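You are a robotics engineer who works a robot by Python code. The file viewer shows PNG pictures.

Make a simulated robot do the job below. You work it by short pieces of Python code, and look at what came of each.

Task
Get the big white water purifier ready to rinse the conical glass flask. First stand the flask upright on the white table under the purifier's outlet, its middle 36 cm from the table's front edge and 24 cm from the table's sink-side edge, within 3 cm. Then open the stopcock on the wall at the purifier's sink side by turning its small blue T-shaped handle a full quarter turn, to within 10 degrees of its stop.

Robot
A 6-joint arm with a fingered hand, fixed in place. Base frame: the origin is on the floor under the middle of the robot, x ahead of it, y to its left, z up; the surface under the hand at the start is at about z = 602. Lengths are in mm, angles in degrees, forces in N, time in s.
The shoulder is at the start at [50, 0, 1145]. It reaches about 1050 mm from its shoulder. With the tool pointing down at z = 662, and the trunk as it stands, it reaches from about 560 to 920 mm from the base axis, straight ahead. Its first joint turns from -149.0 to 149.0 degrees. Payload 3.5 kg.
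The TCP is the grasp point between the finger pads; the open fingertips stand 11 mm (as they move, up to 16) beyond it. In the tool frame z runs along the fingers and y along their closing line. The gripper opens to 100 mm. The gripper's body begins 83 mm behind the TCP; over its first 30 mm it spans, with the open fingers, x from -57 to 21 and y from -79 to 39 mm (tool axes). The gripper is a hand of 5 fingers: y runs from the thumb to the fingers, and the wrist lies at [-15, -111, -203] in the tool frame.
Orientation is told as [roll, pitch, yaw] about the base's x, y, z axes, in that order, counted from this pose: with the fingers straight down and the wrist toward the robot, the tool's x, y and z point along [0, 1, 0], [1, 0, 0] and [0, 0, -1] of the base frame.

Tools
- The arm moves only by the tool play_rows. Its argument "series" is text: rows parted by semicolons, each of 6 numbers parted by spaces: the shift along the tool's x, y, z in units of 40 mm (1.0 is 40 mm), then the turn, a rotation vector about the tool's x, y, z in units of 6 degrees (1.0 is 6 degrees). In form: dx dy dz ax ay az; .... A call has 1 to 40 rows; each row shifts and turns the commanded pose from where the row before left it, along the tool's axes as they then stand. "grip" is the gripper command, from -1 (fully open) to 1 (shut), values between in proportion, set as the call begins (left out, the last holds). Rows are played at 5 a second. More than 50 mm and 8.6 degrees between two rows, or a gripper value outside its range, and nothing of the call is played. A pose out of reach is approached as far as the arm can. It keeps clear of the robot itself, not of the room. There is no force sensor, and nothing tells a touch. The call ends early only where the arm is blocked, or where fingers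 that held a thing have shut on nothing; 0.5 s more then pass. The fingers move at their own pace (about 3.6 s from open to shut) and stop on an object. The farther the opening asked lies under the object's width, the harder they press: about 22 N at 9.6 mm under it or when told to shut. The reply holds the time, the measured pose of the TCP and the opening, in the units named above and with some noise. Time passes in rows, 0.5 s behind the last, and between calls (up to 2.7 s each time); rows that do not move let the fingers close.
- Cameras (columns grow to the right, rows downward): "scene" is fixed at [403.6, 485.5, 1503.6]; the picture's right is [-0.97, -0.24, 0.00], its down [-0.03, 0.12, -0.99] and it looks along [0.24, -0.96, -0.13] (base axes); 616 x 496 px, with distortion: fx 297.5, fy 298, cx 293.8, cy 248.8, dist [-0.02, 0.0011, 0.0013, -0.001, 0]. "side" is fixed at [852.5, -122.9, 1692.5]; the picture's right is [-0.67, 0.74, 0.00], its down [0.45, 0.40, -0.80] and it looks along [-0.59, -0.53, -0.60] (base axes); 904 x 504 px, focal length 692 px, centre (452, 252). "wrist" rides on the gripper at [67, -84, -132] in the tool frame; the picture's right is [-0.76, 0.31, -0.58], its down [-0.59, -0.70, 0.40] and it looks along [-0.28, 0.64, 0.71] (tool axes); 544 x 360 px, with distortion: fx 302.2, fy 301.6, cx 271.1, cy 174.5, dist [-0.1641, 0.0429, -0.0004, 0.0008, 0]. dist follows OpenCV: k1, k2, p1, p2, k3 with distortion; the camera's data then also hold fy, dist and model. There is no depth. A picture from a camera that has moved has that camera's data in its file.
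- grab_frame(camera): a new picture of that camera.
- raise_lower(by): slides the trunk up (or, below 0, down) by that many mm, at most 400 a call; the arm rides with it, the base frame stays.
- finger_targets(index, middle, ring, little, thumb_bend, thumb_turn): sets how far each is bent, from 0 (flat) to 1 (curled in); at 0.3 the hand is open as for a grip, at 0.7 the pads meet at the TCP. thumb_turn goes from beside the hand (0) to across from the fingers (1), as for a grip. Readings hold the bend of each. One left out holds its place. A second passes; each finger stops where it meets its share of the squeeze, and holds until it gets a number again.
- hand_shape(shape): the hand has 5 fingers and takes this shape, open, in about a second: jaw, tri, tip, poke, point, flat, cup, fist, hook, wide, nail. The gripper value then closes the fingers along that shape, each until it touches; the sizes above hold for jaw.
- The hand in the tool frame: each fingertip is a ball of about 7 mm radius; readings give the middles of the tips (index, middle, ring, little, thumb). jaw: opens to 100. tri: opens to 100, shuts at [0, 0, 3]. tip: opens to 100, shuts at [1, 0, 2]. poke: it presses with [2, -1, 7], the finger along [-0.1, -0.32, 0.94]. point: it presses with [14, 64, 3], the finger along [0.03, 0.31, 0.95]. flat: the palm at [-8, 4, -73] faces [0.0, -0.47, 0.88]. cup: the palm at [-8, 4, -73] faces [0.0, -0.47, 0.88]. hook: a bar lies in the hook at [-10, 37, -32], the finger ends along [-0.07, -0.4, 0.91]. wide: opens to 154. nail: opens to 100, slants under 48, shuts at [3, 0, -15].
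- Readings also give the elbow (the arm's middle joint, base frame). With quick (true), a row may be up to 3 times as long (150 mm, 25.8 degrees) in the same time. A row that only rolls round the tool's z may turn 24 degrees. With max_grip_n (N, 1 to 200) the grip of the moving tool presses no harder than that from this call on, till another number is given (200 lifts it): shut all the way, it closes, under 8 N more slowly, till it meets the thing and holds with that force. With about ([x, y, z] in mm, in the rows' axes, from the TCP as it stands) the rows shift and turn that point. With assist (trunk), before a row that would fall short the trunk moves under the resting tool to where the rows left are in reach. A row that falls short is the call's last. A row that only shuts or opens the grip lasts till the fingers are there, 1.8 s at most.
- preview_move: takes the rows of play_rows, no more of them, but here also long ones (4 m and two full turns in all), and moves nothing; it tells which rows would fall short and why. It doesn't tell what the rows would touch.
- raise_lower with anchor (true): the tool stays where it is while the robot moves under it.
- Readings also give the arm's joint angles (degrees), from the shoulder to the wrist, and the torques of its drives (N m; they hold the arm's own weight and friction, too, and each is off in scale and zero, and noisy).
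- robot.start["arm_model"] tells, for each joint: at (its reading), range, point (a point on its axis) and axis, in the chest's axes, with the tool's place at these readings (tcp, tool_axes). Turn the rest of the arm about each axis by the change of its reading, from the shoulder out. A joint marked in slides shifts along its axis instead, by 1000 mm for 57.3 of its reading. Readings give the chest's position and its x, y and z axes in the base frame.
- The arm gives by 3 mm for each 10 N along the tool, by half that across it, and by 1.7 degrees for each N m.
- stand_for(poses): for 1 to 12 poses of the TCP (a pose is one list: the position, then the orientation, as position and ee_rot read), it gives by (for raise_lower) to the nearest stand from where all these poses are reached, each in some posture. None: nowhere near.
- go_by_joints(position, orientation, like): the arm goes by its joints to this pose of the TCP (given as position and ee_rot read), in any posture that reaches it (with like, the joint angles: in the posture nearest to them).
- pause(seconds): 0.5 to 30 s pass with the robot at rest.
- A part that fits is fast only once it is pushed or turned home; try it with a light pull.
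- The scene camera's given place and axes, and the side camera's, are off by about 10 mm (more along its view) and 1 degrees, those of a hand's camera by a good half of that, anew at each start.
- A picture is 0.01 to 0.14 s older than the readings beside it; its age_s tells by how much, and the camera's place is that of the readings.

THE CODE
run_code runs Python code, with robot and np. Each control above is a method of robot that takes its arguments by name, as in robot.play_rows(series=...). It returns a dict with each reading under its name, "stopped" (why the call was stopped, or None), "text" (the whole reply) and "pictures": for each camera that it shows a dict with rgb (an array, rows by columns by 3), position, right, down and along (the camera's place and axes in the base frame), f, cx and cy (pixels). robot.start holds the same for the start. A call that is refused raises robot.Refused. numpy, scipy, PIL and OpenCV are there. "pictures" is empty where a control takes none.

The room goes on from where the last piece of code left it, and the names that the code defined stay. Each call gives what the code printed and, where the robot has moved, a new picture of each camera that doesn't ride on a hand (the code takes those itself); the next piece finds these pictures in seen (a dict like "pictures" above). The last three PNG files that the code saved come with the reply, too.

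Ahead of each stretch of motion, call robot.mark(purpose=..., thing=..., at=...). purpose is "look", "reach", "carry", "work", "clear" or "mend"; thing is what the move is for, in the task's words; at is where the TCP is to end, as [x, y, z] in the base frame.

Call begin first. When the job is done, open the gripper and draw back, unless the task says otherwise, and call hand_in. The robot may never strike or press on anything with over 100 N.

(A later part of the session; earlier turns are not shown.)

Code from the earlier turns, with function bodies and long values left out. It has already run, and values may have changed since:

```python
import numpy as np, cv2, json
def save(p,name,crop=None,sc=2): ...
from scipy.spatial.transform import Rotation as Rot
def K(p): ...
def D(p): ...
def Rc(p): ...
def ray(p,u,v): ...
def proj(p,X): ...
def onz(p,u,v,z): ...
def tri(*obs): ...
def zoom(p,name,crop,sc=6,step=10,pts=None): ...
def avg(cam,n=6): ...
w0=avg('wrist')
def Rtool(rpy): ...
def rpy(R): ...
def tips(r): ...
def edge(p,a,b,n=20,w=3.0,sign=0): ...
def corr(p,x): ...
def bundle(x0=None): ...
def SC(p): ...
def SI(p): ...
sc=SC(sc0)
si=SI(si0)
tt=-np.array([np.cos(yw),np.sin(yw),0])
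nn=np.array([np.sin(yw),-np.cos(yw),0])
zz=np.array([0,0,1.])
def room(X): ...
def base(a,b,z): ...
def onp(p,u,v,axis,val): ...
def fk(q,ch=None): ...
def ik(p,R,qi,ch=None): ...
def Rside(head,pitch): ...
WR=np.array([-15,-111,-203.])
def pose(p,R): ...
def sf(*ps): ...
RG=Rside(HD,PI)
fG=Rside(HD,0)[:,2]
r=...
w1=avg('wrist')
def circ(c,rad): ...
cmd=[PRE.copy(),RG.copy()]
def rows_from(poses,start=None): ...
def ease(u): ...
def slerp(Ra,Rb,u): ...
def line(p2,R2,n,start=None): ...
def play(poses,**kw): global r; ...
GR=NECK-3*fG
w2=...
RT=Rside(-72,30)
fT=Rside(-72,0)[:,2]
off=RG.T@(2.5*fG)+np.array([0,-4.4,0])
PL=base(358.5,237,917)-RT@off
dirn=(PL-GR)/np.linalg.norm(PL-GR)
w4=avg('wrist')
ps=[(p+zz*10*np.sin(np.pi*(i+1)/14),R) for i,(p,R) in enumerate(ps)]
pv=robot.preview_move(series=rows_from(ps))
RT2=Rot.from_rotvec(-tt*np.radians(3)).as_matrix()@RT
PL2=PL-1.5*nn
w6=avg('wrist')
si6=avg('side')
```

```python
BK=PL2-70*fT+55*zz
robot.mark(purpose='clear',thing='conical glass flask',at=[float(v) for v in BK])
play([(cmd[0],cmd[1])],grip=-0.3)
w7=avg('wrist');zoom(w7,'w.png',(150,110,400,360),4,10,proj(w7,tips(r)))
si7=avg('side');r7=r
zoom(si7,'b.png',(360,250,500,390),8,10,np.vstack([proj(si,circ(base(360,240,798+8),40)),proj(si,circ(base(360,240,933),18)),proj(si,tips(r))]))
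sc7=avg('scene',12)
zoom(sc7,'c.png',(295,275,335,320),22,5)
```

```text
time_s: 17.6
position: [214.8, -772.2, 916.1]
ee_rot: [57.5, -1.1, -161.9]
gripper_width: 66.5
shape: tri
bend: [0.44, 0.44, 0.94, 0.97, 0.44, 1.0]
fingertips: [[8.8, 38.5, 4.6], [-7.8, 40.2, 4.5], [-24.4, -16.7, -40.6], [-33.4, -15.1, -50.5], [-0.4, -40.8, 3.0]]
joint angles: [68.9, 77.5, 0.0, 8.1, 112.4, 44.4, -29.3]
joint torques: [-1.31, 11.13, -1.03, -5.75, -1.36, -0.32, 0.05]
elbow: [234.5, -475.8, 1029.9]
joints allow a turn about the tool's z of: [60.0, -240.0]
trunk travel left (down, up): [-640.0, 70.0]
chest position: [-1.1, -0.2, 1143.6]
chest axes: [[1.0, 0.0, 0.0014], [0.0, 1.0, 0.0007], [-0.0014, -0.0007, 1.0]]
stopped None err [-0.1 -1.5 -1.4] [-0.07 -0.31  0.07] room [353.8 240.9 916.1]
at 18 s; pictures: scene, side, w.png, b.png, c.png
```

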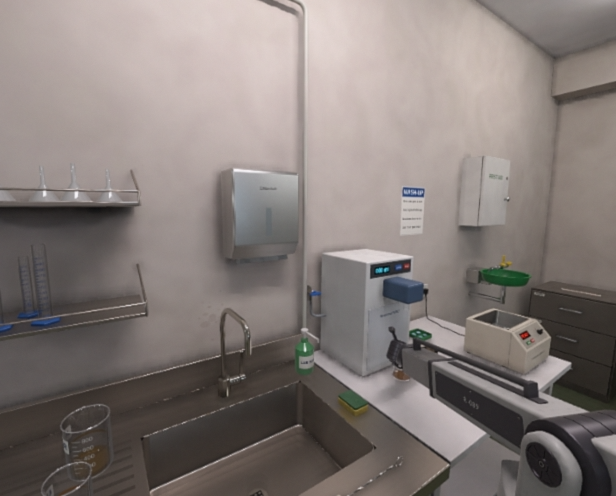

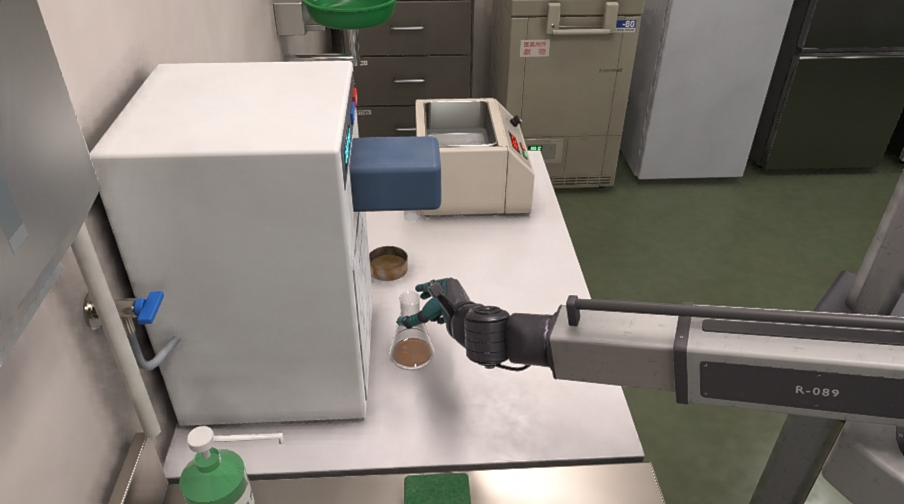

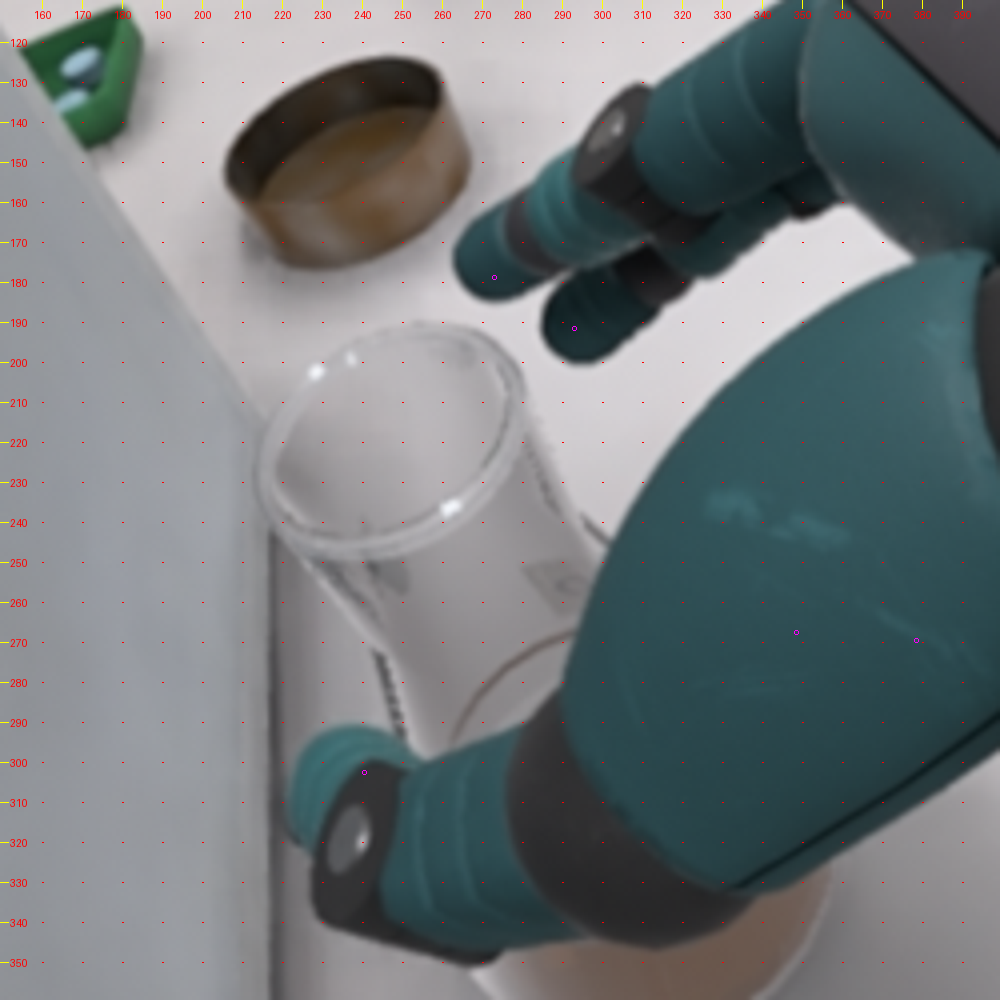

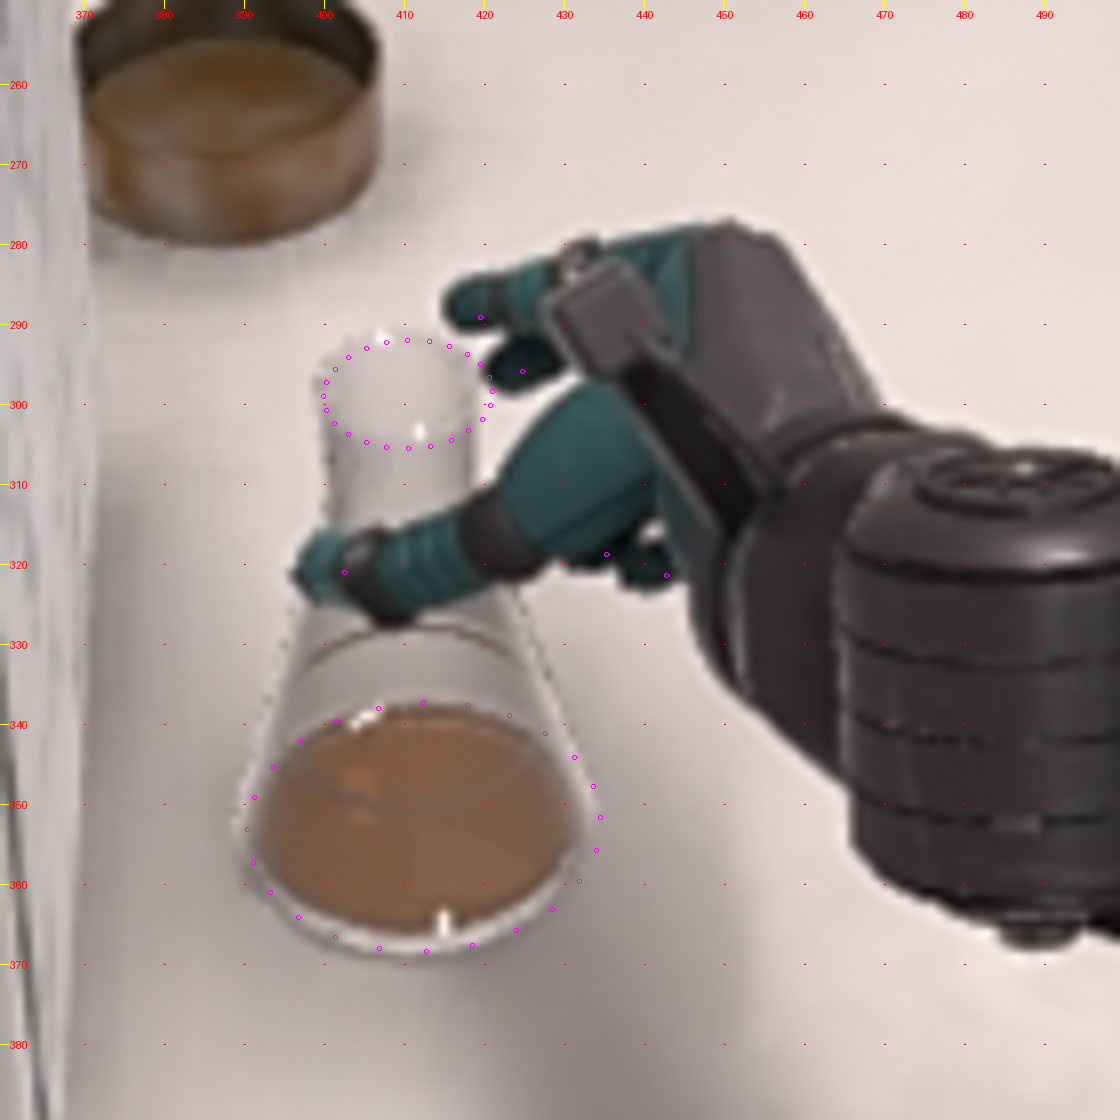

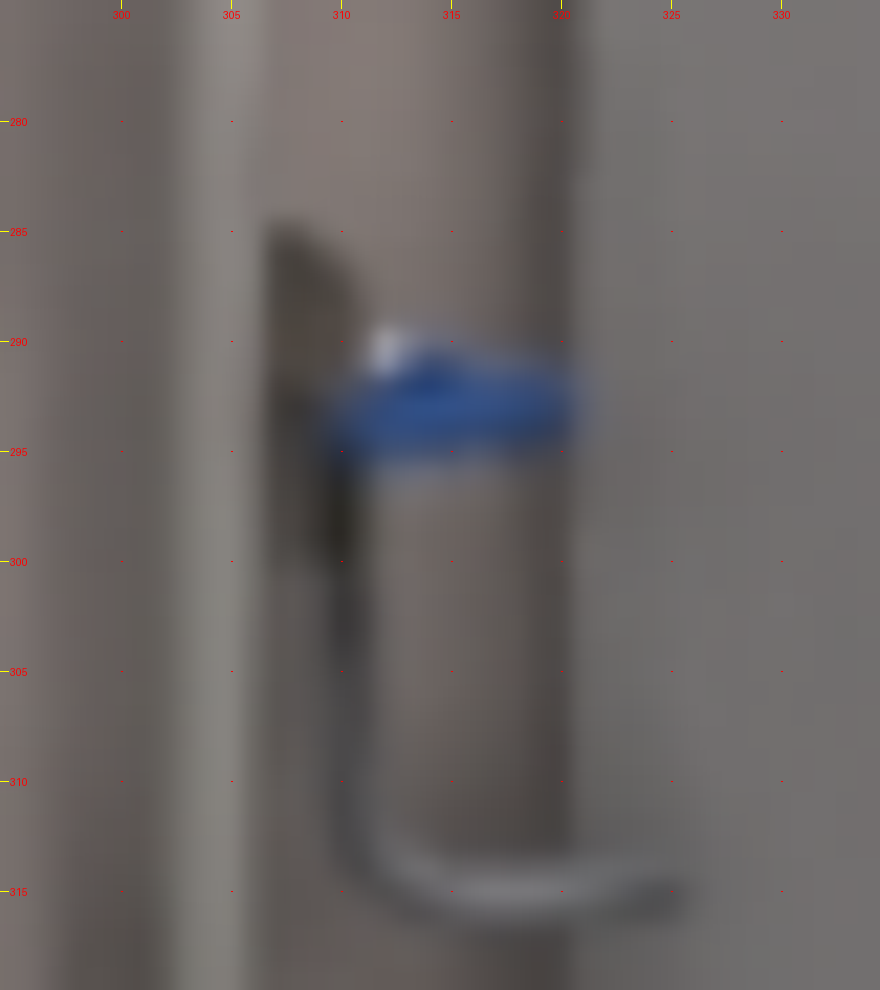

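```python
def Rvalve(rho,phi,psi):
    ro=np.radians(rho);y=np.cos(ro)*tt+np.sin(ro)*zz;B=np.array([np.cross(y,nn),y,nn]).T
    return B@Rot.from_euler('y',psi,degrees=True).as_matrix()@Rot.from_euler('x',phi,degrees=True).as_matrix()
def seg(a,b,rad,n=5): return [np.r_[np.array(a)+(np.array(b)-np.array(a))*u,rad] for u in np.linspace(0,1,n)]
HM={'fing':np.array(sum([seg((x,25,3),(x,45,-25),9)+seg((x,45,-25),(x,28,-62),11) for x in(10,-9)],[])+seg((0,-28,3),(0,-50,-25),10)+seg((0,-50,-25),(3,-20,-85),17)+sum([seg((x,28,-62),(x,15,-20),10)+seg((x,15,-20),(x+5,-18,-38),9) for x in(-28,-45)],[])),
'palm':np.array(sum([seg((x,25,-62),(x*.7-5,-45,-118),15) for x in(12,-15,-44)],[])),
'flange':np.array(seg((-15,-60,-135),(-15,-90,-175),38)),
'wrist':np.array([[-15,-111,-203,58.]]),
'cam':np.array([[70,-91,-140,24.]])}
BOX={'pur':((437,84,798),(745,390,1302)),'outlet':((318,198,1100),(440,285,1218)),'disp':((622,-420,1320),(750,-118,1730)),'soap':((590,-122,798),(665,-48,955)),'pump':((522,-100,965),(645,-68,997)),'pipe':((715,-60,880),(750,-25,2000)),'flask':((342,221,890),(380,259,935)),'flaskb':((321,200,798),(401,280,890)),'table':((0,-1500,700),(750,1500,800)),'wall':((748,-2000,0),(800,2000,3000))}
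def clear(p,R):
    out=[];W=p+R@WR;sh=np.array([50,0,1144.]);d=(W-sh)/np.linalg.norm(W-sh)
    parts={k:(room(p+v[:,:3]@R.T),v[:,3]) for k,v in HM.items()};parts['arm']=(room([W-d*u for u in(50,100,150,250)]),np.array([38,55,70,70]))
    for k,(c,rad) in parts.items():
        for b,(lo,hi) in BOX.items():
            out.append((round(float((np.linalg.norm(c-np.clip(c,lo,hi),axis=1)-rad).min())),k,b))
    return sorted(out)
H=base(682,16,1121)
for phi,psi in [(0,0),(0,10),(8,5),(8,10),(8,15),(12,10),(15,10),(15,15)]:
    print(phi,psi)
    for rho in(-90,-60,-30,0,20):
        R=Rvalve(rho,phi,psi);p=H-R@np.array([0,0,3.]);q,c=ik(p,R,[55,90,0,17,90-rho,30,0])
        print('  ',rho,q,c,clear(p,R)[:3])
```

```text
0 0
   -90 [ 58.5  96.2   0.   19.  195.6  45.1 -19.5] 0.0 [(-24, 'cam', 'pur'), (25, 'wrist', 'pur'), (37, 'fing', 'pipe')]
   -60 [ 54.8  94.7   0.   18.3 165.   37.5 -18.3] 0.0 [(26, 'fing', 'pur'), (29, 'cam', 'pur'), (30, 'palm', 'pur')]
   -30 [ 52.3  91.4   0.   17.8 127.9  31.5  -9.5] 0.0 [(13, 'fing', 'pur'), (25, 'palm', 'pur'), (27, 'fing', 'pipe')]
   0 [51.8 87.2  0.  17.8 85.1 30.1  5.6] 0.0 [(12, 'fing', 'pur'), (25, 'fing', 'pipe'), (28, 'palm', 'pur')]
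   20 [52.6 84.5  0.  18.  57.5 32.4 14.7] 0.0 [(12, 'fing', 'pur'), (14, 'palm', 'pur'), (26, 'fing', 'pipe')]
0 10
   -90 [ 56.   96.2   0.   18.9 181.4  43.2  -1.8] 0.0 [(0, 'cam', 'pur'), (36, 'fing', 'pipe'), (49, 'fing', 'pur')]
   -60 [ 52.5  93.4   0.   18.2 148.2  36.1   2.7] 0.0 [(30, 'fing', 'pur'), (33, 'fing', 'pipe'), (40, 'palm', 'pur')]
   -30 [ 51.   89.1   0.   18.  108.5  32.   14.5] 0.0 [(16, 'fing', 'pur'), (27, 'fing', 'pipe'), (31, 'palm', 'pur')]
   0 [51.7 84.7  0.  18.3 66.6 33.2 28.7] 0.0 [(12, 'fing', 'pur'), (25, 'fing', 'pipe'), (26, 'wrist', 'pump')]
   20 [53.4 82.2  0.  18.7 41.3 36.7 35.4] 0.0 [(-2, 'wrist', 'pump'), (10, 'fing', 'pur'), (11, 'palm', 'pur')]
8 5
   -90 [ 57.4  94.2   0.   18.  192.   34.  -13.7] 0.0 [(-12, 'cam', 'pur'), (34, 'fing', 'pipe'), (44, 'wrist', 'pur')]
   -60 [ 54.8  92.2   0.   17.5 160.   26.3 -10.9] 0.0 [(26, 'fing', 'pur'), (30, 'cam', 'pur'), (30, 'palm', 'pur')]
   -30 [ 53.6  89.1   0.   17.3 116.8  20.9   3.8] 0.0 [(11, 'fing', 'pur'), (20, 'palm', 'pur'), (31, 'fing', 'pipe')]
   0 [54.  85.8  0.  17.5 66.8 21.6 25.6] 0.0 [(8, 'fing', 'pur'), (19, 'palm', 'pur'), (29, 'fing', 'pipe')]
   20 [55.2 83.9  0.  17.8 38.3 25.3 35.2] 0.0 [(4, 'palm', 'pur'), (6, 'fing', 'pur'), (30, 'fing', 'pipe')]
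8 10
   -90 [ 56.   94.2   0.   18.  182.   33.2  -2.3] 0.0 [(2, 'cam', 'pur'), (34, 'fing', 'pipe'), (48, 'fing', 'pur')]
   -60 [ 53.6  91.5   0.   17.5 147.2  25.9   3.6] 0.0 [(28, 'fing', 'pur'), (35, 'fing', 'pipe'), (35, 'palm', 'pur')]
   -30 [ 52.8  87.9   0.   17.5 101.7  22.2  20.8] 0.0 [(12, 'fing', 'pur'), (23, 'palm', 'pur'), (30, 'fing', 'pipe')]
   0 [54.  84.4  0.  17.8 54.7 24.7 39.6] 0.0 [(8, 'fing', 'pur'), (19, 'palm', 'pur'), (29, 'fing', 'pipe')]
   20 [55.6 82.7  0.  18.2 29.  28.9 46.3] 0.0 [(3, 'palm', 'pur'), (5, 'fing', 'pur'), (17, 'wrist', 'pump')]
8 15
   -90 [ 54.6  94.2   0.   18.1 171.9  33.5   9.3] 0.0 [(16, 'cam', 'pur'), (31, 'fing', 'pipe'), (48, 'fing', 'pur')]
   -60 [ 52.4  90.8   0.   17.7 134.7  27.   17.8] 0.0 [(29, 'fing', 'pur'), (32, 'fing', 'pipe'), (40, 'palm', 'pur')]
   -30 [52.1 86.8  0.  17.7 89.3 24.8 35.1] 0.0 [(13, 'fing', 'pur'), (26, 'palm', 'pur'), (30, 'fing', 'pipe')]
   0 [53.9 83.2  0.  18.2 45.9 28.6 50.3] 0.0 [(8, 'fing', 'pur'), (13, 'wrist', 'pump'), (19, 'palm', 'pur')]
   20 [56.  81.5  0.  18.7 22.1 33.2 55. ] 0.0 [(1, 'palm', 'pur'), (3, 'fing', 'pur'), (7, 'wrist', 'pump')]
12 10
   -90 [ 56.   93.1   0.   17.6 182.4  28.1  -2.7] 0.0 [(3, 'cam', 'pur'), (33, 'fing', 'pipe'), (48, 'fing', 'pur')]
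   -60 [ 54.2  90.5   0.   17.3 146.3  20.8   4.5] 0.0 [(26, 'fing', 'pur'), (33, 'palm', 'pur'), (35, 'fing', 'pipe')]
   -30 [53.8 87.3  0.  17.3 95.6 17.4 26.6] 0.0 [(10, 'fing', 'pur'), (19, 'palm', 'pur'), (32, 'fing', 'pipe')]
   0 [55.1 84.4  0.  17.6 45.5 20.9 48.3] 0.0 [(7, 'fing', 'pur'), (15, 'palm', 'pur'), (31, 'fing', 'pipe')]
   20 [56.7 83.   0.  18.  20.4 25.6 54.2] 0.0 [(-1, 'palm', 'pur'), (1, 'fing', 'pur'), (30, 'wrist', 'pump')]
15 10
   -90 [ 56.   92.2   0.   17.4 182.9  24.2  -3.1] 0.0 [(3, 'cam', 'pur'), (33, 'fing', 'pipe'), (48, 'fing', 'pur')]
   -60 [ 54.6  89.7   0.   17.2 145.2  16.9   5.5] 0.0 [(25, 'fing', 'pur'), (31, 'palm', 'pur'), (34, 'cam', 'pur')]
   -30 [54.6 86.8  0.  17.2 88.5 14.1 33.6] 0.0 [(10, 'fing', 'pur'), (16, 'palm', 'pur'), (34, 'fing', 'pipe')]
   0 [56.  84.3  0.  17.6 36.4 18.6 57.1] 0.0 [(6, 'fing', 'pur'), (12, 'palm', 'pur'), (32, 'fing', 'pipe')]
   20 [57.6 83.3  0.  17.9 12.5 23.5 61.6] 0.0 [(-4, 'palm', 'pur'), (-2, 'fing', 'pur'), (33, 'fing', 'pipe')]
15 15
   -90 [ 54.6  92.2   0.   17.5 168.5  24.7  12.5] 0.0 [(18, 'cam', 'pur'), (29, 'fing', 'pipe'), (48, 'fing', 'pur')]
   -60 [ 53.3  89.    0.   17.3 126.2  18.6  26. ] 0.0 [(27, 'fing', 'pur'), (30, 'fing', 'pipe'), (35, 'palm', 'pur')]
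   -30 [53.8 85.6  0.  17.5 72.5 18.2 51.2] 0.0 [(10, 'fing', 'pur'), (19, 'palm', 'pur'), (33, 'fing', 'pipe')]
   0 [56.  83.   0.  18.  28.6 23.8 66.4] 0.0 [(6, 'fing', 'pur'), (12, 'palm', 'pur'), (23, 'wrist', 'pump')]
   20 [58.  82.   0.  18.5  6.9 28.9 68.7] 0.0 [(-5, 'palm', 'pur'), (-3, 'fing', 'pur'), (31, 'wrist', 'pump')]
at 18 s; pictures: none, as the robot has not moved
```

```python
HM['fing']=np.array(sum([seg((x,27,4),(x,38,-30),9)+seg((x,38,-30),(x,29,-72),10) for x in(10,-9)],[])+seg((0,-28,3),(0,-45,-15),10)+seg((0,-42,-25),(3,-20,-85),15)+sum([seg((x,28,-70),(x,15,-20),10)+seg((x,15,-20),(x+5,-18,-38),9) for x in(-28,-45)],[]))
PHI,PSI=4,6
for rho in(-60,-55,-30,0,20,35,45,55):
    R=Rvalve(rho,PHI,PSI);p=H-R@np.array([0,0,3.]);q,c=ik(p,R,[55,90,0,17,90-rho,30,0])
    print('  ',rho,q,c,clear(p,R)[:3])
from scipy.interpolate import CubicSpline,PchipInterpolator
RHO0=-56
RV=Rvalve(RHO0,PHI,PSI);PV=H-50*nn
wp=[cmd[0],cmd[0]-55*fT+35*zz,base(275,150,1005),base(305,45,1075),base(420,8,1115),base(530,12,1121),PV]
ru=[0,0.02,0.3,0.72,0.97,1,1]
dd=np.r_[0,np.cumsum(np.linalg.norm(np.diff(wp,axis=0),axis=1))]
cs=CubicSpline(dd,wp,bc_type='natural');cr=PchipInterpolator(dd,ru)
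N=24
ps=[(cs(dd[-1]*ease(i/N)),slerp(cmd[1],RV,float(cr(dd[-1]*ease(i/N))))) for i in range(1,N+1)]
q=np.array(r['joint angles'])
for (p,R),row in zip(ps,rows_from(ps).split(';')):
    v=np.array(row.split(),float);q,c=ik(p,R,q);print(room(p),q,(np.linalg.norm(v[:3])*40).round(),(np.linalg.norm(v[3:])*6).round(1),clear(p,R)[:2])
print(robot.preview_move(series=rows_from(ps))['text'])
```

```text
-60 [ 54.   93.    0.   17.8 156.1  31.2  -6.8] 0.0 [(32, 'fing', 'pur'), (34, 'fing', 'pipe'), (34, 'palm', 'pur')]
   -55 [ 53.6  92.5   0.   17.7 149.9  30.1  -5.3] 0.0 [(29, 'fing', 'pur'), (32, 'palm', 'pur'), (33, 'fing', 'pipe')]
   -30 [ 52.4  89.4   0.   17.6 115.2  26.2   5.9] 0.0 [(20, 'fing', 'pur'), (25, 'palm', 'pur'), (29, 'fing', 'pipe')]
   0 [52.8 85.6  0.  17.7 69.6 26.7 23.6] 0.0 [(18, 'fing', 'pur'), (24, 'palm', 'pur'), (27, 'fing', 'pipe')]
   20 [54.2 83.4  0.  18.1 42.4 30.2 31.9] 0.0 [(8, 'palm', 'pur'), (9, 'fing', 'pur'), (18, 'wrist', 'pump')]
   35 [55.6 82.1  0.  18.4 24.7 33.6 35.3] 0.0 [(0, 'palm', 'pur'), (1, 'fing', 'pur'), (11, 'wrist', 'pump')]
   45 [56.7 81.6  0.  18.6 14.  36.1 36.3] 0.0 [(-3, 'palm', 'pur'), (-2, 'fing', 'pur'), (14, 'wrist', 'pump')]
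   55 [57.9 81.2  0.  18.9  4.  38.7 36.5] 0.0 [(-5, 'palm', 'pur'), (-4, 'fing', 'pur'), (23, 'wrist', 'pump')]
[350.2 238.8 919.1] [ 68.9  77.7   0.    7.9 112.7  44.5 -29.8] 3.0 0.0 [(-4, 'fing', 'flask'), (5, 'fing', 'flaskb')]
[342.7 235.9 923.9] [ 69.   78.    0.    7.4 113.   44.6 -30.2] 9.0 0.1 [(-3, 'fing', 'flask'), (13, 'fing', 'flaskb')]
[331.  231.  931.5] [ 69.1  78.5   0.    6.6 113.6  44.6 -30.8] 15.0 0.2 [(4, 'fing', 'flask'), (24, 'fing', 'flaskb')]
[316.4 223.6 941.9] [ 69.1  79.2   0.    5.5 114.6  44.7 -31.6] 19.0 0.5 [(14, 'fing', 'flask'), (37, 'fing', 'flaskb')]
[301.2 212.1 955.1] [ 68.8  80.2   0.    4.3 116.   44.9 -32.4] 23.0 0.9 [(36, 'fing', 'flask'), (55, 'fing', 'flaskb')]
[288.2 194.8 971.2] [ 68.6  81.8   0.    2.8 120.2  44.  -32.9] 27.0 4.3 [(62, 'fing', 'flask'), (74, 'fing', 'flaskb')]
[279.  171.4 989.7] [ 68.4  83.8   0.    1.2 127.3  41.9 -33. ] 31.0 8.0 [(79, 'fing', 'flask'), (91, 'fing', 'flaskb')]
[ 274.3  142.9 1009.9] [ 67.5  86.    0.   -0.2 134.3  40.4 -32.5] 35.0 8.2 [(98, 'fing', 'outlet'), (102, 'fing', 'flask')]
[ 274.9  111.4 1030.6] [ 66.   88.2   0.   -1.4 140.6  39.4 -31. ] 38.0 8.3 [(96, 'fing', 'outlet'), (123, 'palm', 'outlet')]
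[ 282.5   79.7 1051. ] [ 64.1  90.1   0.   -2.1 146.2  38.2 -28.2] 38.0 8.7 [(104, 'fing', 'outlet'), (132, 'palm', 'outlet')]
[ 298.8   51.6 1070.2] [ 61.8  91.7   0.   -2.1 150.1  36.9 -24.5] 38.0 7.9 [(119, 'fing', 'outlet'), (129, 'fing', 'pur')]
[ 325.2   30.4 1087. ] [ 59.8  92.8   0.   -1.3 152.5  35.5 -20.6] 38.0 6.7 [(105, 'fing', 'pur'), (132, 'fing', 'outlet')]
[ 359.5   17.  1100.8] [ 58.4  93.3   0.    0.1 154.7  33.2 -17. ] 39.0 6.3 [(77, 'fing', 'pur'), (133, 'palm', 'pur')]
[ 397.6    9.8 1110.9] [ 57.4  93.5   0.    2.  155.9  31.3 -14.1] 40.0 4.6 [(52, 'fing', 'pur'), (99, 'palm', 'pur')]
[ 435.6    7.5 1117.1] [ 56.6  93.6   0.    4.  155.7  30.8 -12.2] 39.0 1.8 [(43, 'fing', 'pur'), (69, 'palm', 'pur')]
[ 471.2    8.2 1120. ] [ 56.   93.5   0.    6.  155.3  30.4 -10.9] 36.0 0.9 [(37, 'fing', 'pur'), (46, 'palm', 'pur')]
[ 504.3   10.3 1120.9] [ 55.7  93.3   0.    7.8 154.8  30.1  -9.9] 33.0 0.5 [(36, 'fing', 'pur'), (38, 'palm', 'pur')]
[ 534.8   12.3 1121. ] [ 55.4  93.2   0.    9.6 154.3  30.   -9.2] 30.0 0.1 [(34, 'fing', 'pur'), (36, 'palm', 'pur')]
[ 562.1   13.7 1121. ] [ 55.1  93.    0.   11.1 153.7  30.1  -8.5] 27.0 0.0 [(32, 'fing', 'pur'), (34, 'palm', 'pur')]
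[ 585.8   14.6 1121. ] [ 54.8  92.9   0.   12.5 153.2  30.1  -7.9] 24.0 0.0 [(31, 'fing', 'pur'), (33, 'palm', 'pur')]
[ 605.2   15.2 1121. ] [ 54.6  92.9   0.   13.6 152.8  30.1  -7.4] 19.0 0.0 [(30, 'fing', 'pur'), (33, 'palm', 'pur')]
[ 619.7   15.7 1121. ] [ 54.4  92.8   0.   14.4 152.5  30.1  -7.1] 15.0 0.0 [(30, 'fing', 'pur'), (32, 'palm', 'pur')]
[ 628.8   15.9 1121. ] [ 54.3  92.8   0.   14.9 152.3  30.2  -6.9] 9.0 0.0 [(30, 'fing', 'pur'), (32, 'palm', 'pur')]
[ 632.   16. 1121.] [ 54.3  92.8   0.   15.1 152.2  30.2  -6.8] 3.0 0.0 [(30, 'fing', 'pur'), (32, 'palm', 'pur')]
would fall short: row 8, 9, 10, 11, 12, 13 (row 8: joint 3 at its end (1 is at the shoulder); short by 11.0 mm and 2.0 degrees; another posture of the arm reaches the last pose; with assist the robot looks for a place from which the rows are in reach)
fingertips at the last pose, as now bent (base frame): [[554.0, -834.0, 1093.0], [565.0, -825.0, 1083.0], [565.0, -759.0, 1116.0], [564.0, -748.0, 1109.0], [588.0, -792.0, 1154.0]]
at 18 s; pictures: scene, side
```

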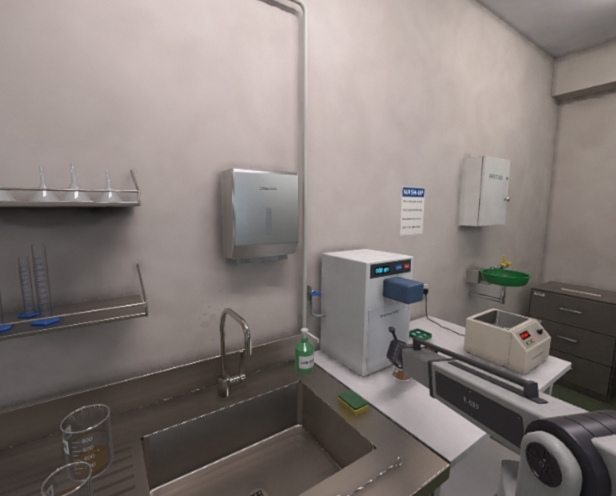

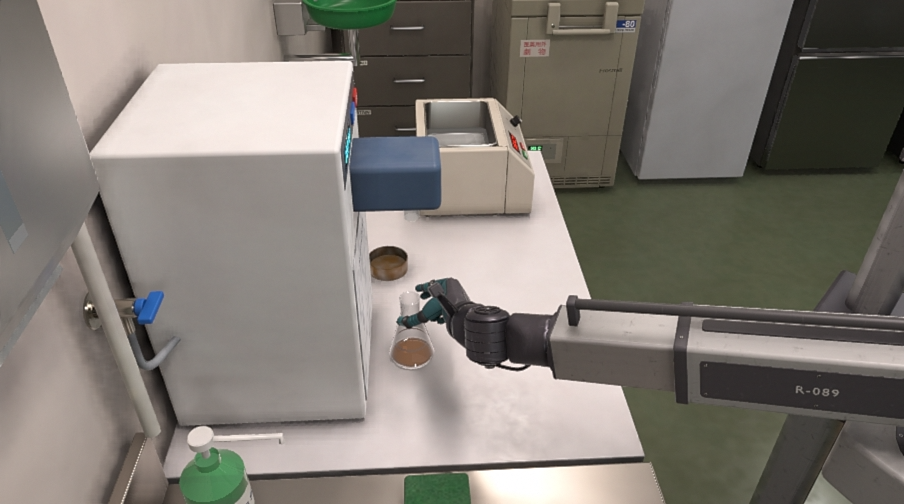

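```python
RHO0=-60;PHI,PSI=4,6
RV=Rvalve(RHO0,PHI,PSI);PV=H-45*nn
wp=[cmd[0],cmd[0]-48*fT+36*zz,base(315,145,1005),base(355,50,1065),base(450,12,1110),base(545,13,1121),PV]
ru=[0,0.02,0.25,0.6,0.92,1,1]
dd=np.r_[0,np.cumsum(np.linalg.norm(np.diff(wp,axis=0),axis=1))]
cs=CubicSpline(dd,wp,bc_type='natural');cr=PchipInterpolator(dd,ru)
N=22
ps=[(cs(dd[-1]*ease(i/N)),slerp(cmd[1],RV,float(cr(dd[-1]*ease(i/N))))) for i in range(1,N+1)]
q=np.array(r['joint angles'])
def flaskclear(p,R):
    P=np.vstack([np.c_[np.array(r['fingertips']),[8]*5],HM['fing'][-20:]]);c=room(p+P[:,:3]@R.T)
    rad=np.interp(c[:,2],[805,903,935],[40,16,18]);dr=np.hypot(c[:,0]-359,c[:,1]-240)-rad
    return (np.hypot(np.maximum(dr,0),np.maximum(c[:,2]-935,0))-P[:,3]).min().round()
for (p,R),row in zip(ps,rows_from(ps).split(';')):
    v=np.array(row.split(),float);q,c=ik(p,R,q);print(room(p),q,(np.linalg.norm(v[:3])*40).round(),(np.linalg.norm(v[3:])*6).round(1),flaskclear(p,R),clear(p,R)[:2])
print(robot.preview_move(series=rows_from(ps))['text'])
for rho in(-60,-30,0,20,35,45):
    u=(rho+60)/95;R=Rvalve(rho,4-2*u,6-11*u);p=H-R@np.array([0,0,3.]);q,c=ik(p,R,[55,90,0,17,90-rho,30,0])
    print('  ',rho,q,c,clear(p,R)[:4])
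```

```text
[349.8 238.8 919.6] [ 69.   77.7   0.    7.9 112.8  44.5 -29.9] 4.0 0.0 13.0 [(-4, 'fing', 'flask'), (5, 'fing', 'flaskb')]
[341.4 236.1 925.5] [ 69.1  78.1   0.    7.3 113.2  44.5 -30.4] 11.0 0.1 14.0 [(-2, 'fing', 'flask'), (15, 'fing', 'flaskb')]
[328.8 231.3 934.8] [ 69.2  78.8   0.    6.4 114.   44.5 -31.2] 16.0 0.3 19.0 [(3, 'fing', 'flask'), (27, 'fing', 'flaskb')]
[315.1 223.1 947.2] [ 69.1  79.7   0.    5.4 115.3  44.7 -32.2] 20.0 0.6 32.0 [(17, 'fing', 'flask'), (43, 'fing', 'flaskb')]
[305.9 208.7 962.2] [ 68.5  81.1   0.    4.3 117.4  45.3 -33.1] 23.0 1.6 47.0 [(39, 'fing', 'flask'), (59, 'fing', 'flaskb')]
[305.2 186.4 979.3] [ 67.3  83.    0.    3.4 122.1  45.3 -33.1] 28.0 5.0 56.0 [(51, 'fing', 'flask'), (73, 'fing', 'flaskb')]
[311.6 157.4 997.6] [ 65.7  85.2   0.    2.6 128.1  45.  -32.2] 35.0 7.3 68.0 [(66, 'fing', 'flask'), (85, 'palm', 'outlet')]
[ 320.2  125.4 1016.4] [ 63.6  87.4   0.    2.  133.2  45.2 -30.3] 38.0 7.0 91.0 [(84, 'fing', 'outlet'), (87, 'palm', 'outlet')]
[ 329.5   93.7 1035.2] [ 61.6  89.4   0.    1.5 138.2  44.8 -27.8] 38.0 7.6 120.0 [(86, 'fing', 'pur'), (90, 'fing', 'outlet')]
[ 343.1   64.9 1053.8] [ 59.7  91.2   0.    1.3 142.9  43.8 -24.7] 37.0 8.1 151.0 [(83, 'fing', 'pur'), (104, 'fing', 'outlet')]
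[ 364.9   41.4 1072.4] [ 58.2  92.6   0.    1.7 147.3  42.  -21.3] 37.0 8.2 180.0 [(66, 'fing', 'pur'), (121, 'fing', 'outlet')]
[ 395.3   24.8 1089.9] [ 57.4  93.5   0.    2.7 152.3  38.6 -17.8] 39.0 9.1 206.0 [(44, 'fing', 'pur'), (98, 'palm', 'pur')]
[ 430.7   14.8 1104.3] [ 56.9  93.8   0.    4.2 156.3  35.2 -14.8] 39.0 7.7 231.0 [(36, 'fing', 'pur'), (70, 'palm', 'pur')]
[ 466.8   10.7 1113.8] [ 56.3  94.    0.    6.  157.9  33.5 -12.8] 38.0 4.0 253.0 [(36, 'fing', 'pur'), (47, 'palm', 'pur')]
[ 501.3   10.7 1118.6] [ 56.   93.9   0.    7.8 158.9  32.  -11.4] 35.0 2.7 264.0 [(37, 'fing', 'pur'), (38, 'palm', 'pur')]
[ 533.4   12.4 1120.6] [ 55.8  93.7   0.    9.6 159.2  31.2 -10.4] 32.0 1.4 274.0 [(36, 'fing', 'pur'), (37, 'palm', 'pur')]
[ 562.3   13.8 1121.3] [ 55.4  93.6   0.   11.2 158.7  31.1  -9.7] 29.0 0.1 285.0 [(34, 'fing', 'pur'), (36, 'palm', 'pur')]
[ 587.5   14.7 1121.5] [ 55.1  93.4   0.   12.6 158.1  31.1  -9.1] 25.0 0.0 296.0 [(33, 'fing', 'pur'), (35, 'palm', 'pur')]
[ 608.2   15.3 1121.3] [ 54.9  93.3   0.   13.8 157.7  31.1  -8.6] 21.0 0.0 306.0 [(32, 'fing', 'pur'), (34, 'palm', 'pur')]
[ 623.8   15.7 1121.2] [ 54.7  93.2   0.   14.7 157.3  31.1  -8.2] 16.0 0.0 315.0 [(32, 'fing', 'pur'), (34, 'palm', 'pur')]
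[ 633.6   15.9 1121. ] [ 54.6  93.2   0.   15.2 157.1  31.1  -7.9] 10.0 0.0 321.0 [(32, 'fing', 'pur'), (34, 'palm', 'pur')]
[ 637.   16. 1121.] [ 54.5  93.2   0.   15.4 157.   31.1  -7.9] 3.0 0.0 323.0 [(32, 'fing', 'pur'), (34, 'palm', 'pur')]
every row is in reach
fingertips at the last pose, as now bent (base frame): [[559.0, -836.0, 1092.0], [570.0, -827.0, 1083.0], [569.0, -762.0, 1119.0], [569.0, -751.0, 1112.0], [590.0, -797.0, 1156.0]]
   -60 [ 54.   93.    0.   17.8 156.1  31.2  -6.8] 0.0 [(32, 'fing', 'pur'), (34, 'fing', 'pipe'), (34, 'palm', 'pur'), (38, 'cam', 'pur')]
   -30 [ 52.8  90.3   0.   17.5 123.6  26.9  -3.9] 0.0 [(19, 'fing', 'pur'), (24, 'palm', 'pur'), (28, 'fing', 'pipe'), (54, 'fing', 'wall')]
   0 [52.5 87.4  0.  17.6 86.6 26.6  3.7] 0.0 [(18, 'fing', 'pur'), (25, 'palm', 'pur'), (27, 'fing', 'pipe'), (54, 'fing', 'wall')]
   20 [52.9 85.5  0.  17.7 62.8 28.8  7.8] 0.0 [(13, 'palm', 'pur'), (15, 'fing', 'pur'), (27, 'fing', 'pipe'), (42, 'wrist', 'pump')]
   35 [53.5 84.2  0.  17.9 46.6 31.5  9.2] 0.0 [(9, 'palm', 'pur'), (11, 'fing', 'pur'), (26, 'wrist', 'pump'), (28, 'fing', 'pipe')]
   45 [54.1 83.3  0.  18.1 36.7 33.7  9.3] 0.0 [(8, 'palm', 'pur'), (10, 'fing', 'pur'), (17, 'wrist', 'pump'), (30, 'fing', 'pipe')]
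at 18 s; pictures: scene, side
```

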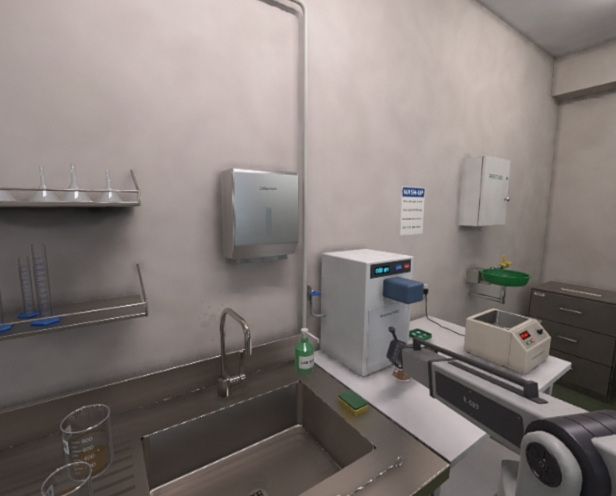

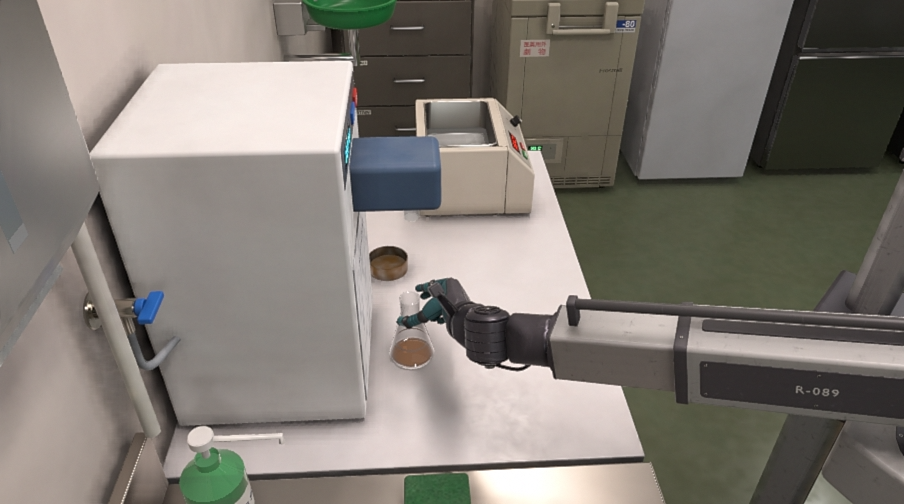

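```python
Ra=cmd[1].copy();s1=88
def at(sv): return (cs(sv),slerp(Ra,RV,float(cr(sv))))
pa=[at(s1*ease(i/5)) for i in range(1,6)]
pb=[at(s1+(dd[-1]-s1)*ease(i/21)) for i in range(1,22)]
V=np.array([x.split() for x in rows_from(pb,pa[-1]).split(';')],float);print((np.linalg.norm(V[:,3:],axis=1)*6).max(),(np.linalg.norm(V[:,:3],axis=1)*40).max())
assert (np.linalg.norm(V[:,3:],axis=1)*6).max()<8.5
play(pa)
assert r['stopped'] is None
w8=avg('wrist');r8=r
robot.mark(purpose='reach',thing='blue T-shaped handle of the stopcock',at=[float(v) for v in H])
play(pb,grip=0.25)
w9=avg('wrist',10);si9=avg('side',10);sc9=avg('scene',10);r9=r
save(w9,'w.png')
zoom(si9,'b.png',(110,240,270,370),7,10,proj(si,tips(r)))
```

```text
7.952011252381375 35.37983386507065
time_s: 19.0
position: [209.4, -707.6, 968.0]
ee_rot: [58.8, 2.8, -161.2]
gripper_width: 66.5
shape: tri
bend: [0.44, 0.44, 0.94, 0.96, 0.44, 1.0]
fingertips: [[8.8, 38.5, 4.6], [-7.8, 40.2, 4.5], [-22.4, -17.1, -40.9], [-33.3, -15.4, -49.4], [-0.4, -40.8, 3.0]]
joint angles: [67.9, 81.8, 0.0, 3.8, 119.0, 45.2, -33.1]
joint torques: [-0.85, 9.6, -1.16, -3.65, -1.41, -0.56, 0.01]
elbow: [216.6, -409.4, 1080.2]
joints allow a turn about the tool's z of: [60.0, -250.0]
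trunk travel left (down, up): [-640.0, 70.0]
chest position: [-1.2, 0.0, 1143.6]
chest axes: [[1.0, 0.0, 0.0014], [0.0, 1.0, 0.0005], [-0.0014, -0.0005, 1.0]]
stopped None err [ 0.2  0.3 -2.1] [-0.06  0.12  0.26] room [304.4 198.8 968. ]
time_s: 23.9
position: [574.4, -811.1, 1120.2]
ee_rot: [102.9, 59.4, -126.7]
gripper_width: 34.5
shape: tri
bend: [0.55, 0.55, 0.94, 0.96, 0.56, 1.0]
fingertips: [[9.6, 26.4, 4.4], [-9.2, 26.1, 4.0], [-22.4, -17.1, -40.9], [-33.3, -15.4, -49.4], [-0.3, -26.4, 2.8]]
joint angles: [54.5, 93.2, 0.0, 15.4, 157.2, 31.1, -8.0]
joint torques: [-1.38, 14.53, -1.21, 1.86, -0.55, -1.01, -0.08]
elbow: [425.7, -524.2, 1182.2]
joints allow a turn about the tool's z of: [0.0, -330.0]
trunk travel left (down, up): [-640.0, 70.0]
chest position: [-0.4, -0.6, 1144.1]
chest axes: [[1.0, 0.0, 0.0009], [0.0, 1.0, 0.0008], [-0.0009, -0.0008, 1.0]]
stopped None err [ 0.2  0.8 -0.8] [-0.   -0.09  0.11] room [ 636.5   15.3 1120.2]
at 24 s; pictures: scene, side, w.png, b.png
```

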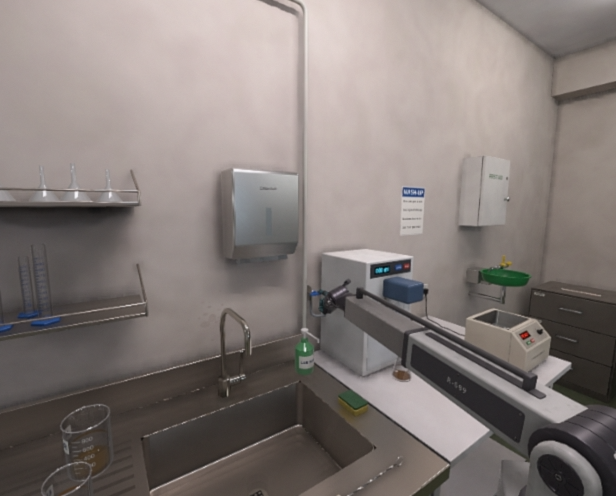

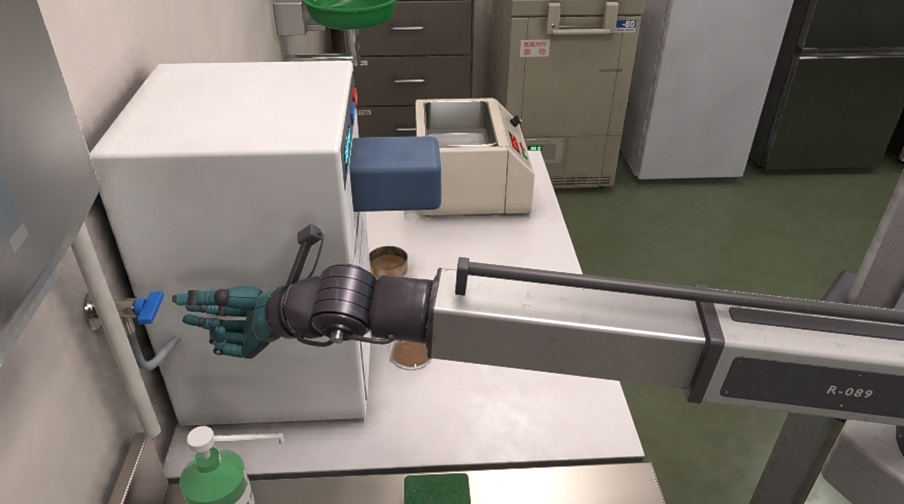

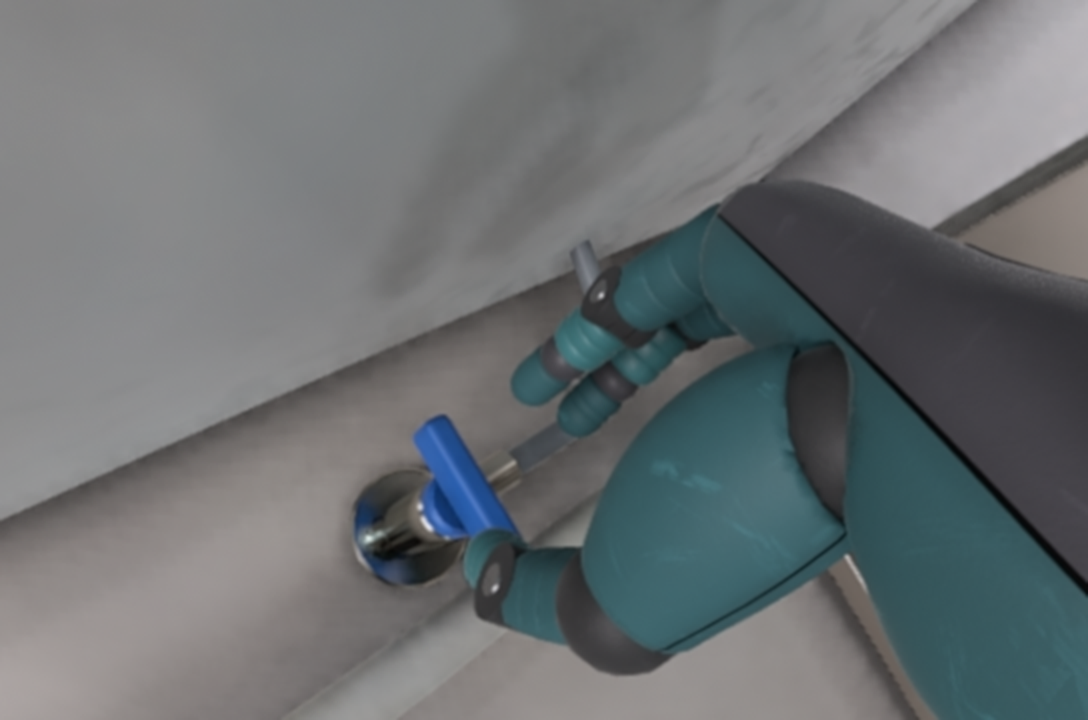

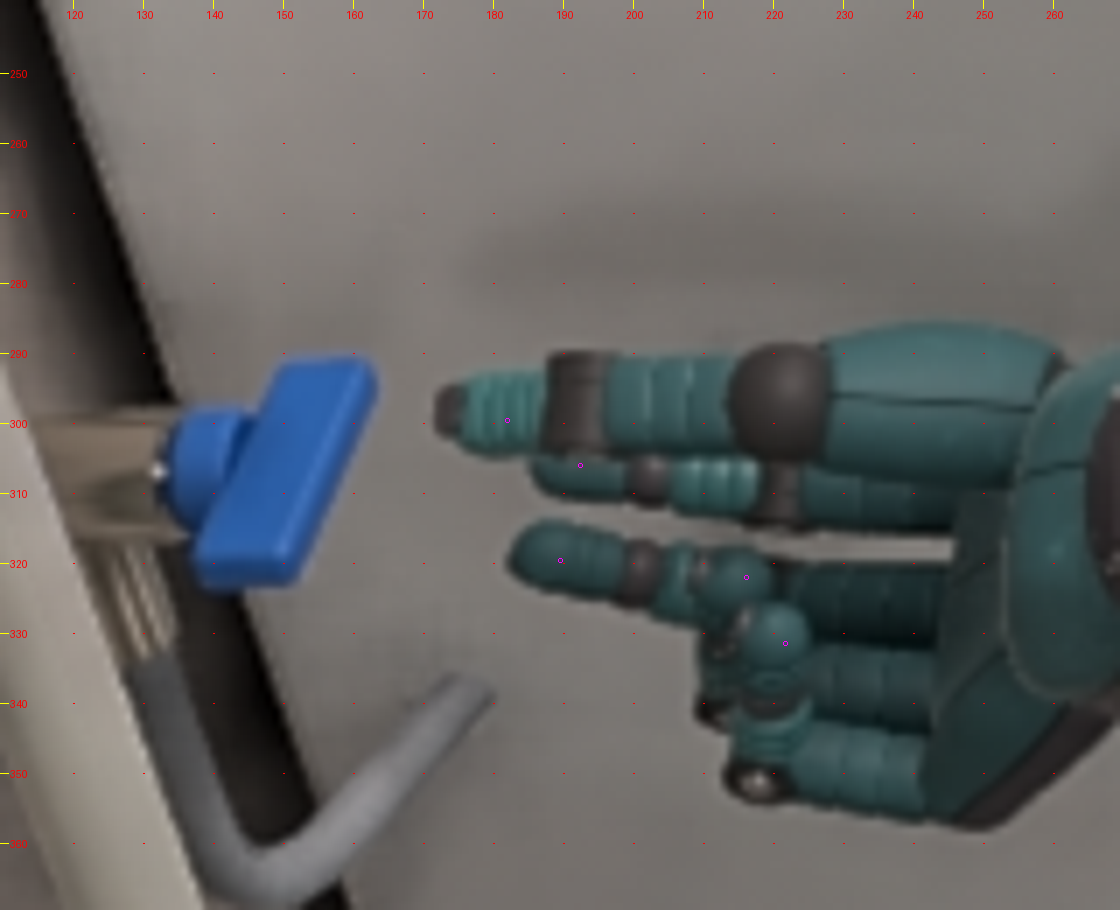

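```python
def hbox(c,ang=0,dims=(16,56,9)):
    a=np.radians(ang);u=np.cos(a)*tt+np.sin(a)*zz;v=-np.sin(a)*tt+np.cos(a)*zz
    return np.array([c+i*dims[0]/2*nn+j*dims[1]/2*u+k*dims[2]/2*v for i in(-1,1) for j in(-1,1) for k in(-1,1)])
zoom(w9,'a.png',(165,165,315,315),7,10,np.vstack([proj(w9,hbox(base(684,17,1121))),proj(w9,tips(r9))]))
WL=[(w0,'n',(5,130),(160,129.5)),(w0,'t',(166,140),(205,320)),(w1,'t',(100,147),(318,208)),(w1,'z',(84,4),(178,141)),(w1,'z',(161,4),(218,104)),(w9,'z',(5,258),(282,137)),(w9,'n',(470,111),(540,70)),(w2,'t',(150,141),(265,161)),(w7,'t',(217,250),(218,355)),(w7,'z',(152,122),(212,210))]
wl=[]
for p,ax,a,b in WL:
    e=edge(p,a,b);rs=np.array([ray(p,*q)[1] for q in e]);Nn=np.linalg.svd(rs)[2][-1]
    res=(rs@Nn).std()*p['f'];print(ax,a,res.round(2),np.degrees(np.arcsin(Nn@{'n':nn,'t':tt,'z':zz}[ax])).round(2))
    if res<.3: wl.append((p,ax,e))
save(w8,'b.png')
zoom(w9,'c.png',(260,90,340,170),10,10)
```

```text
n (5, 130) 0.12 0.38
t (166, 140) 2.03 4.0
t (100, 147) 0.05 0.45
z (84, 4) 0.36 1.13
z (161, 4) 0.05 0.62
z (5, 258) 0.05 0.42
n (470, 111) 0.08 0.57
t (150, 141) 0.05 0.33
t (217, 250) 0.09 0.27
z (152, 122) 1.78 0.86
at 24 s; pictures: a.png, b.png, c.png
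```

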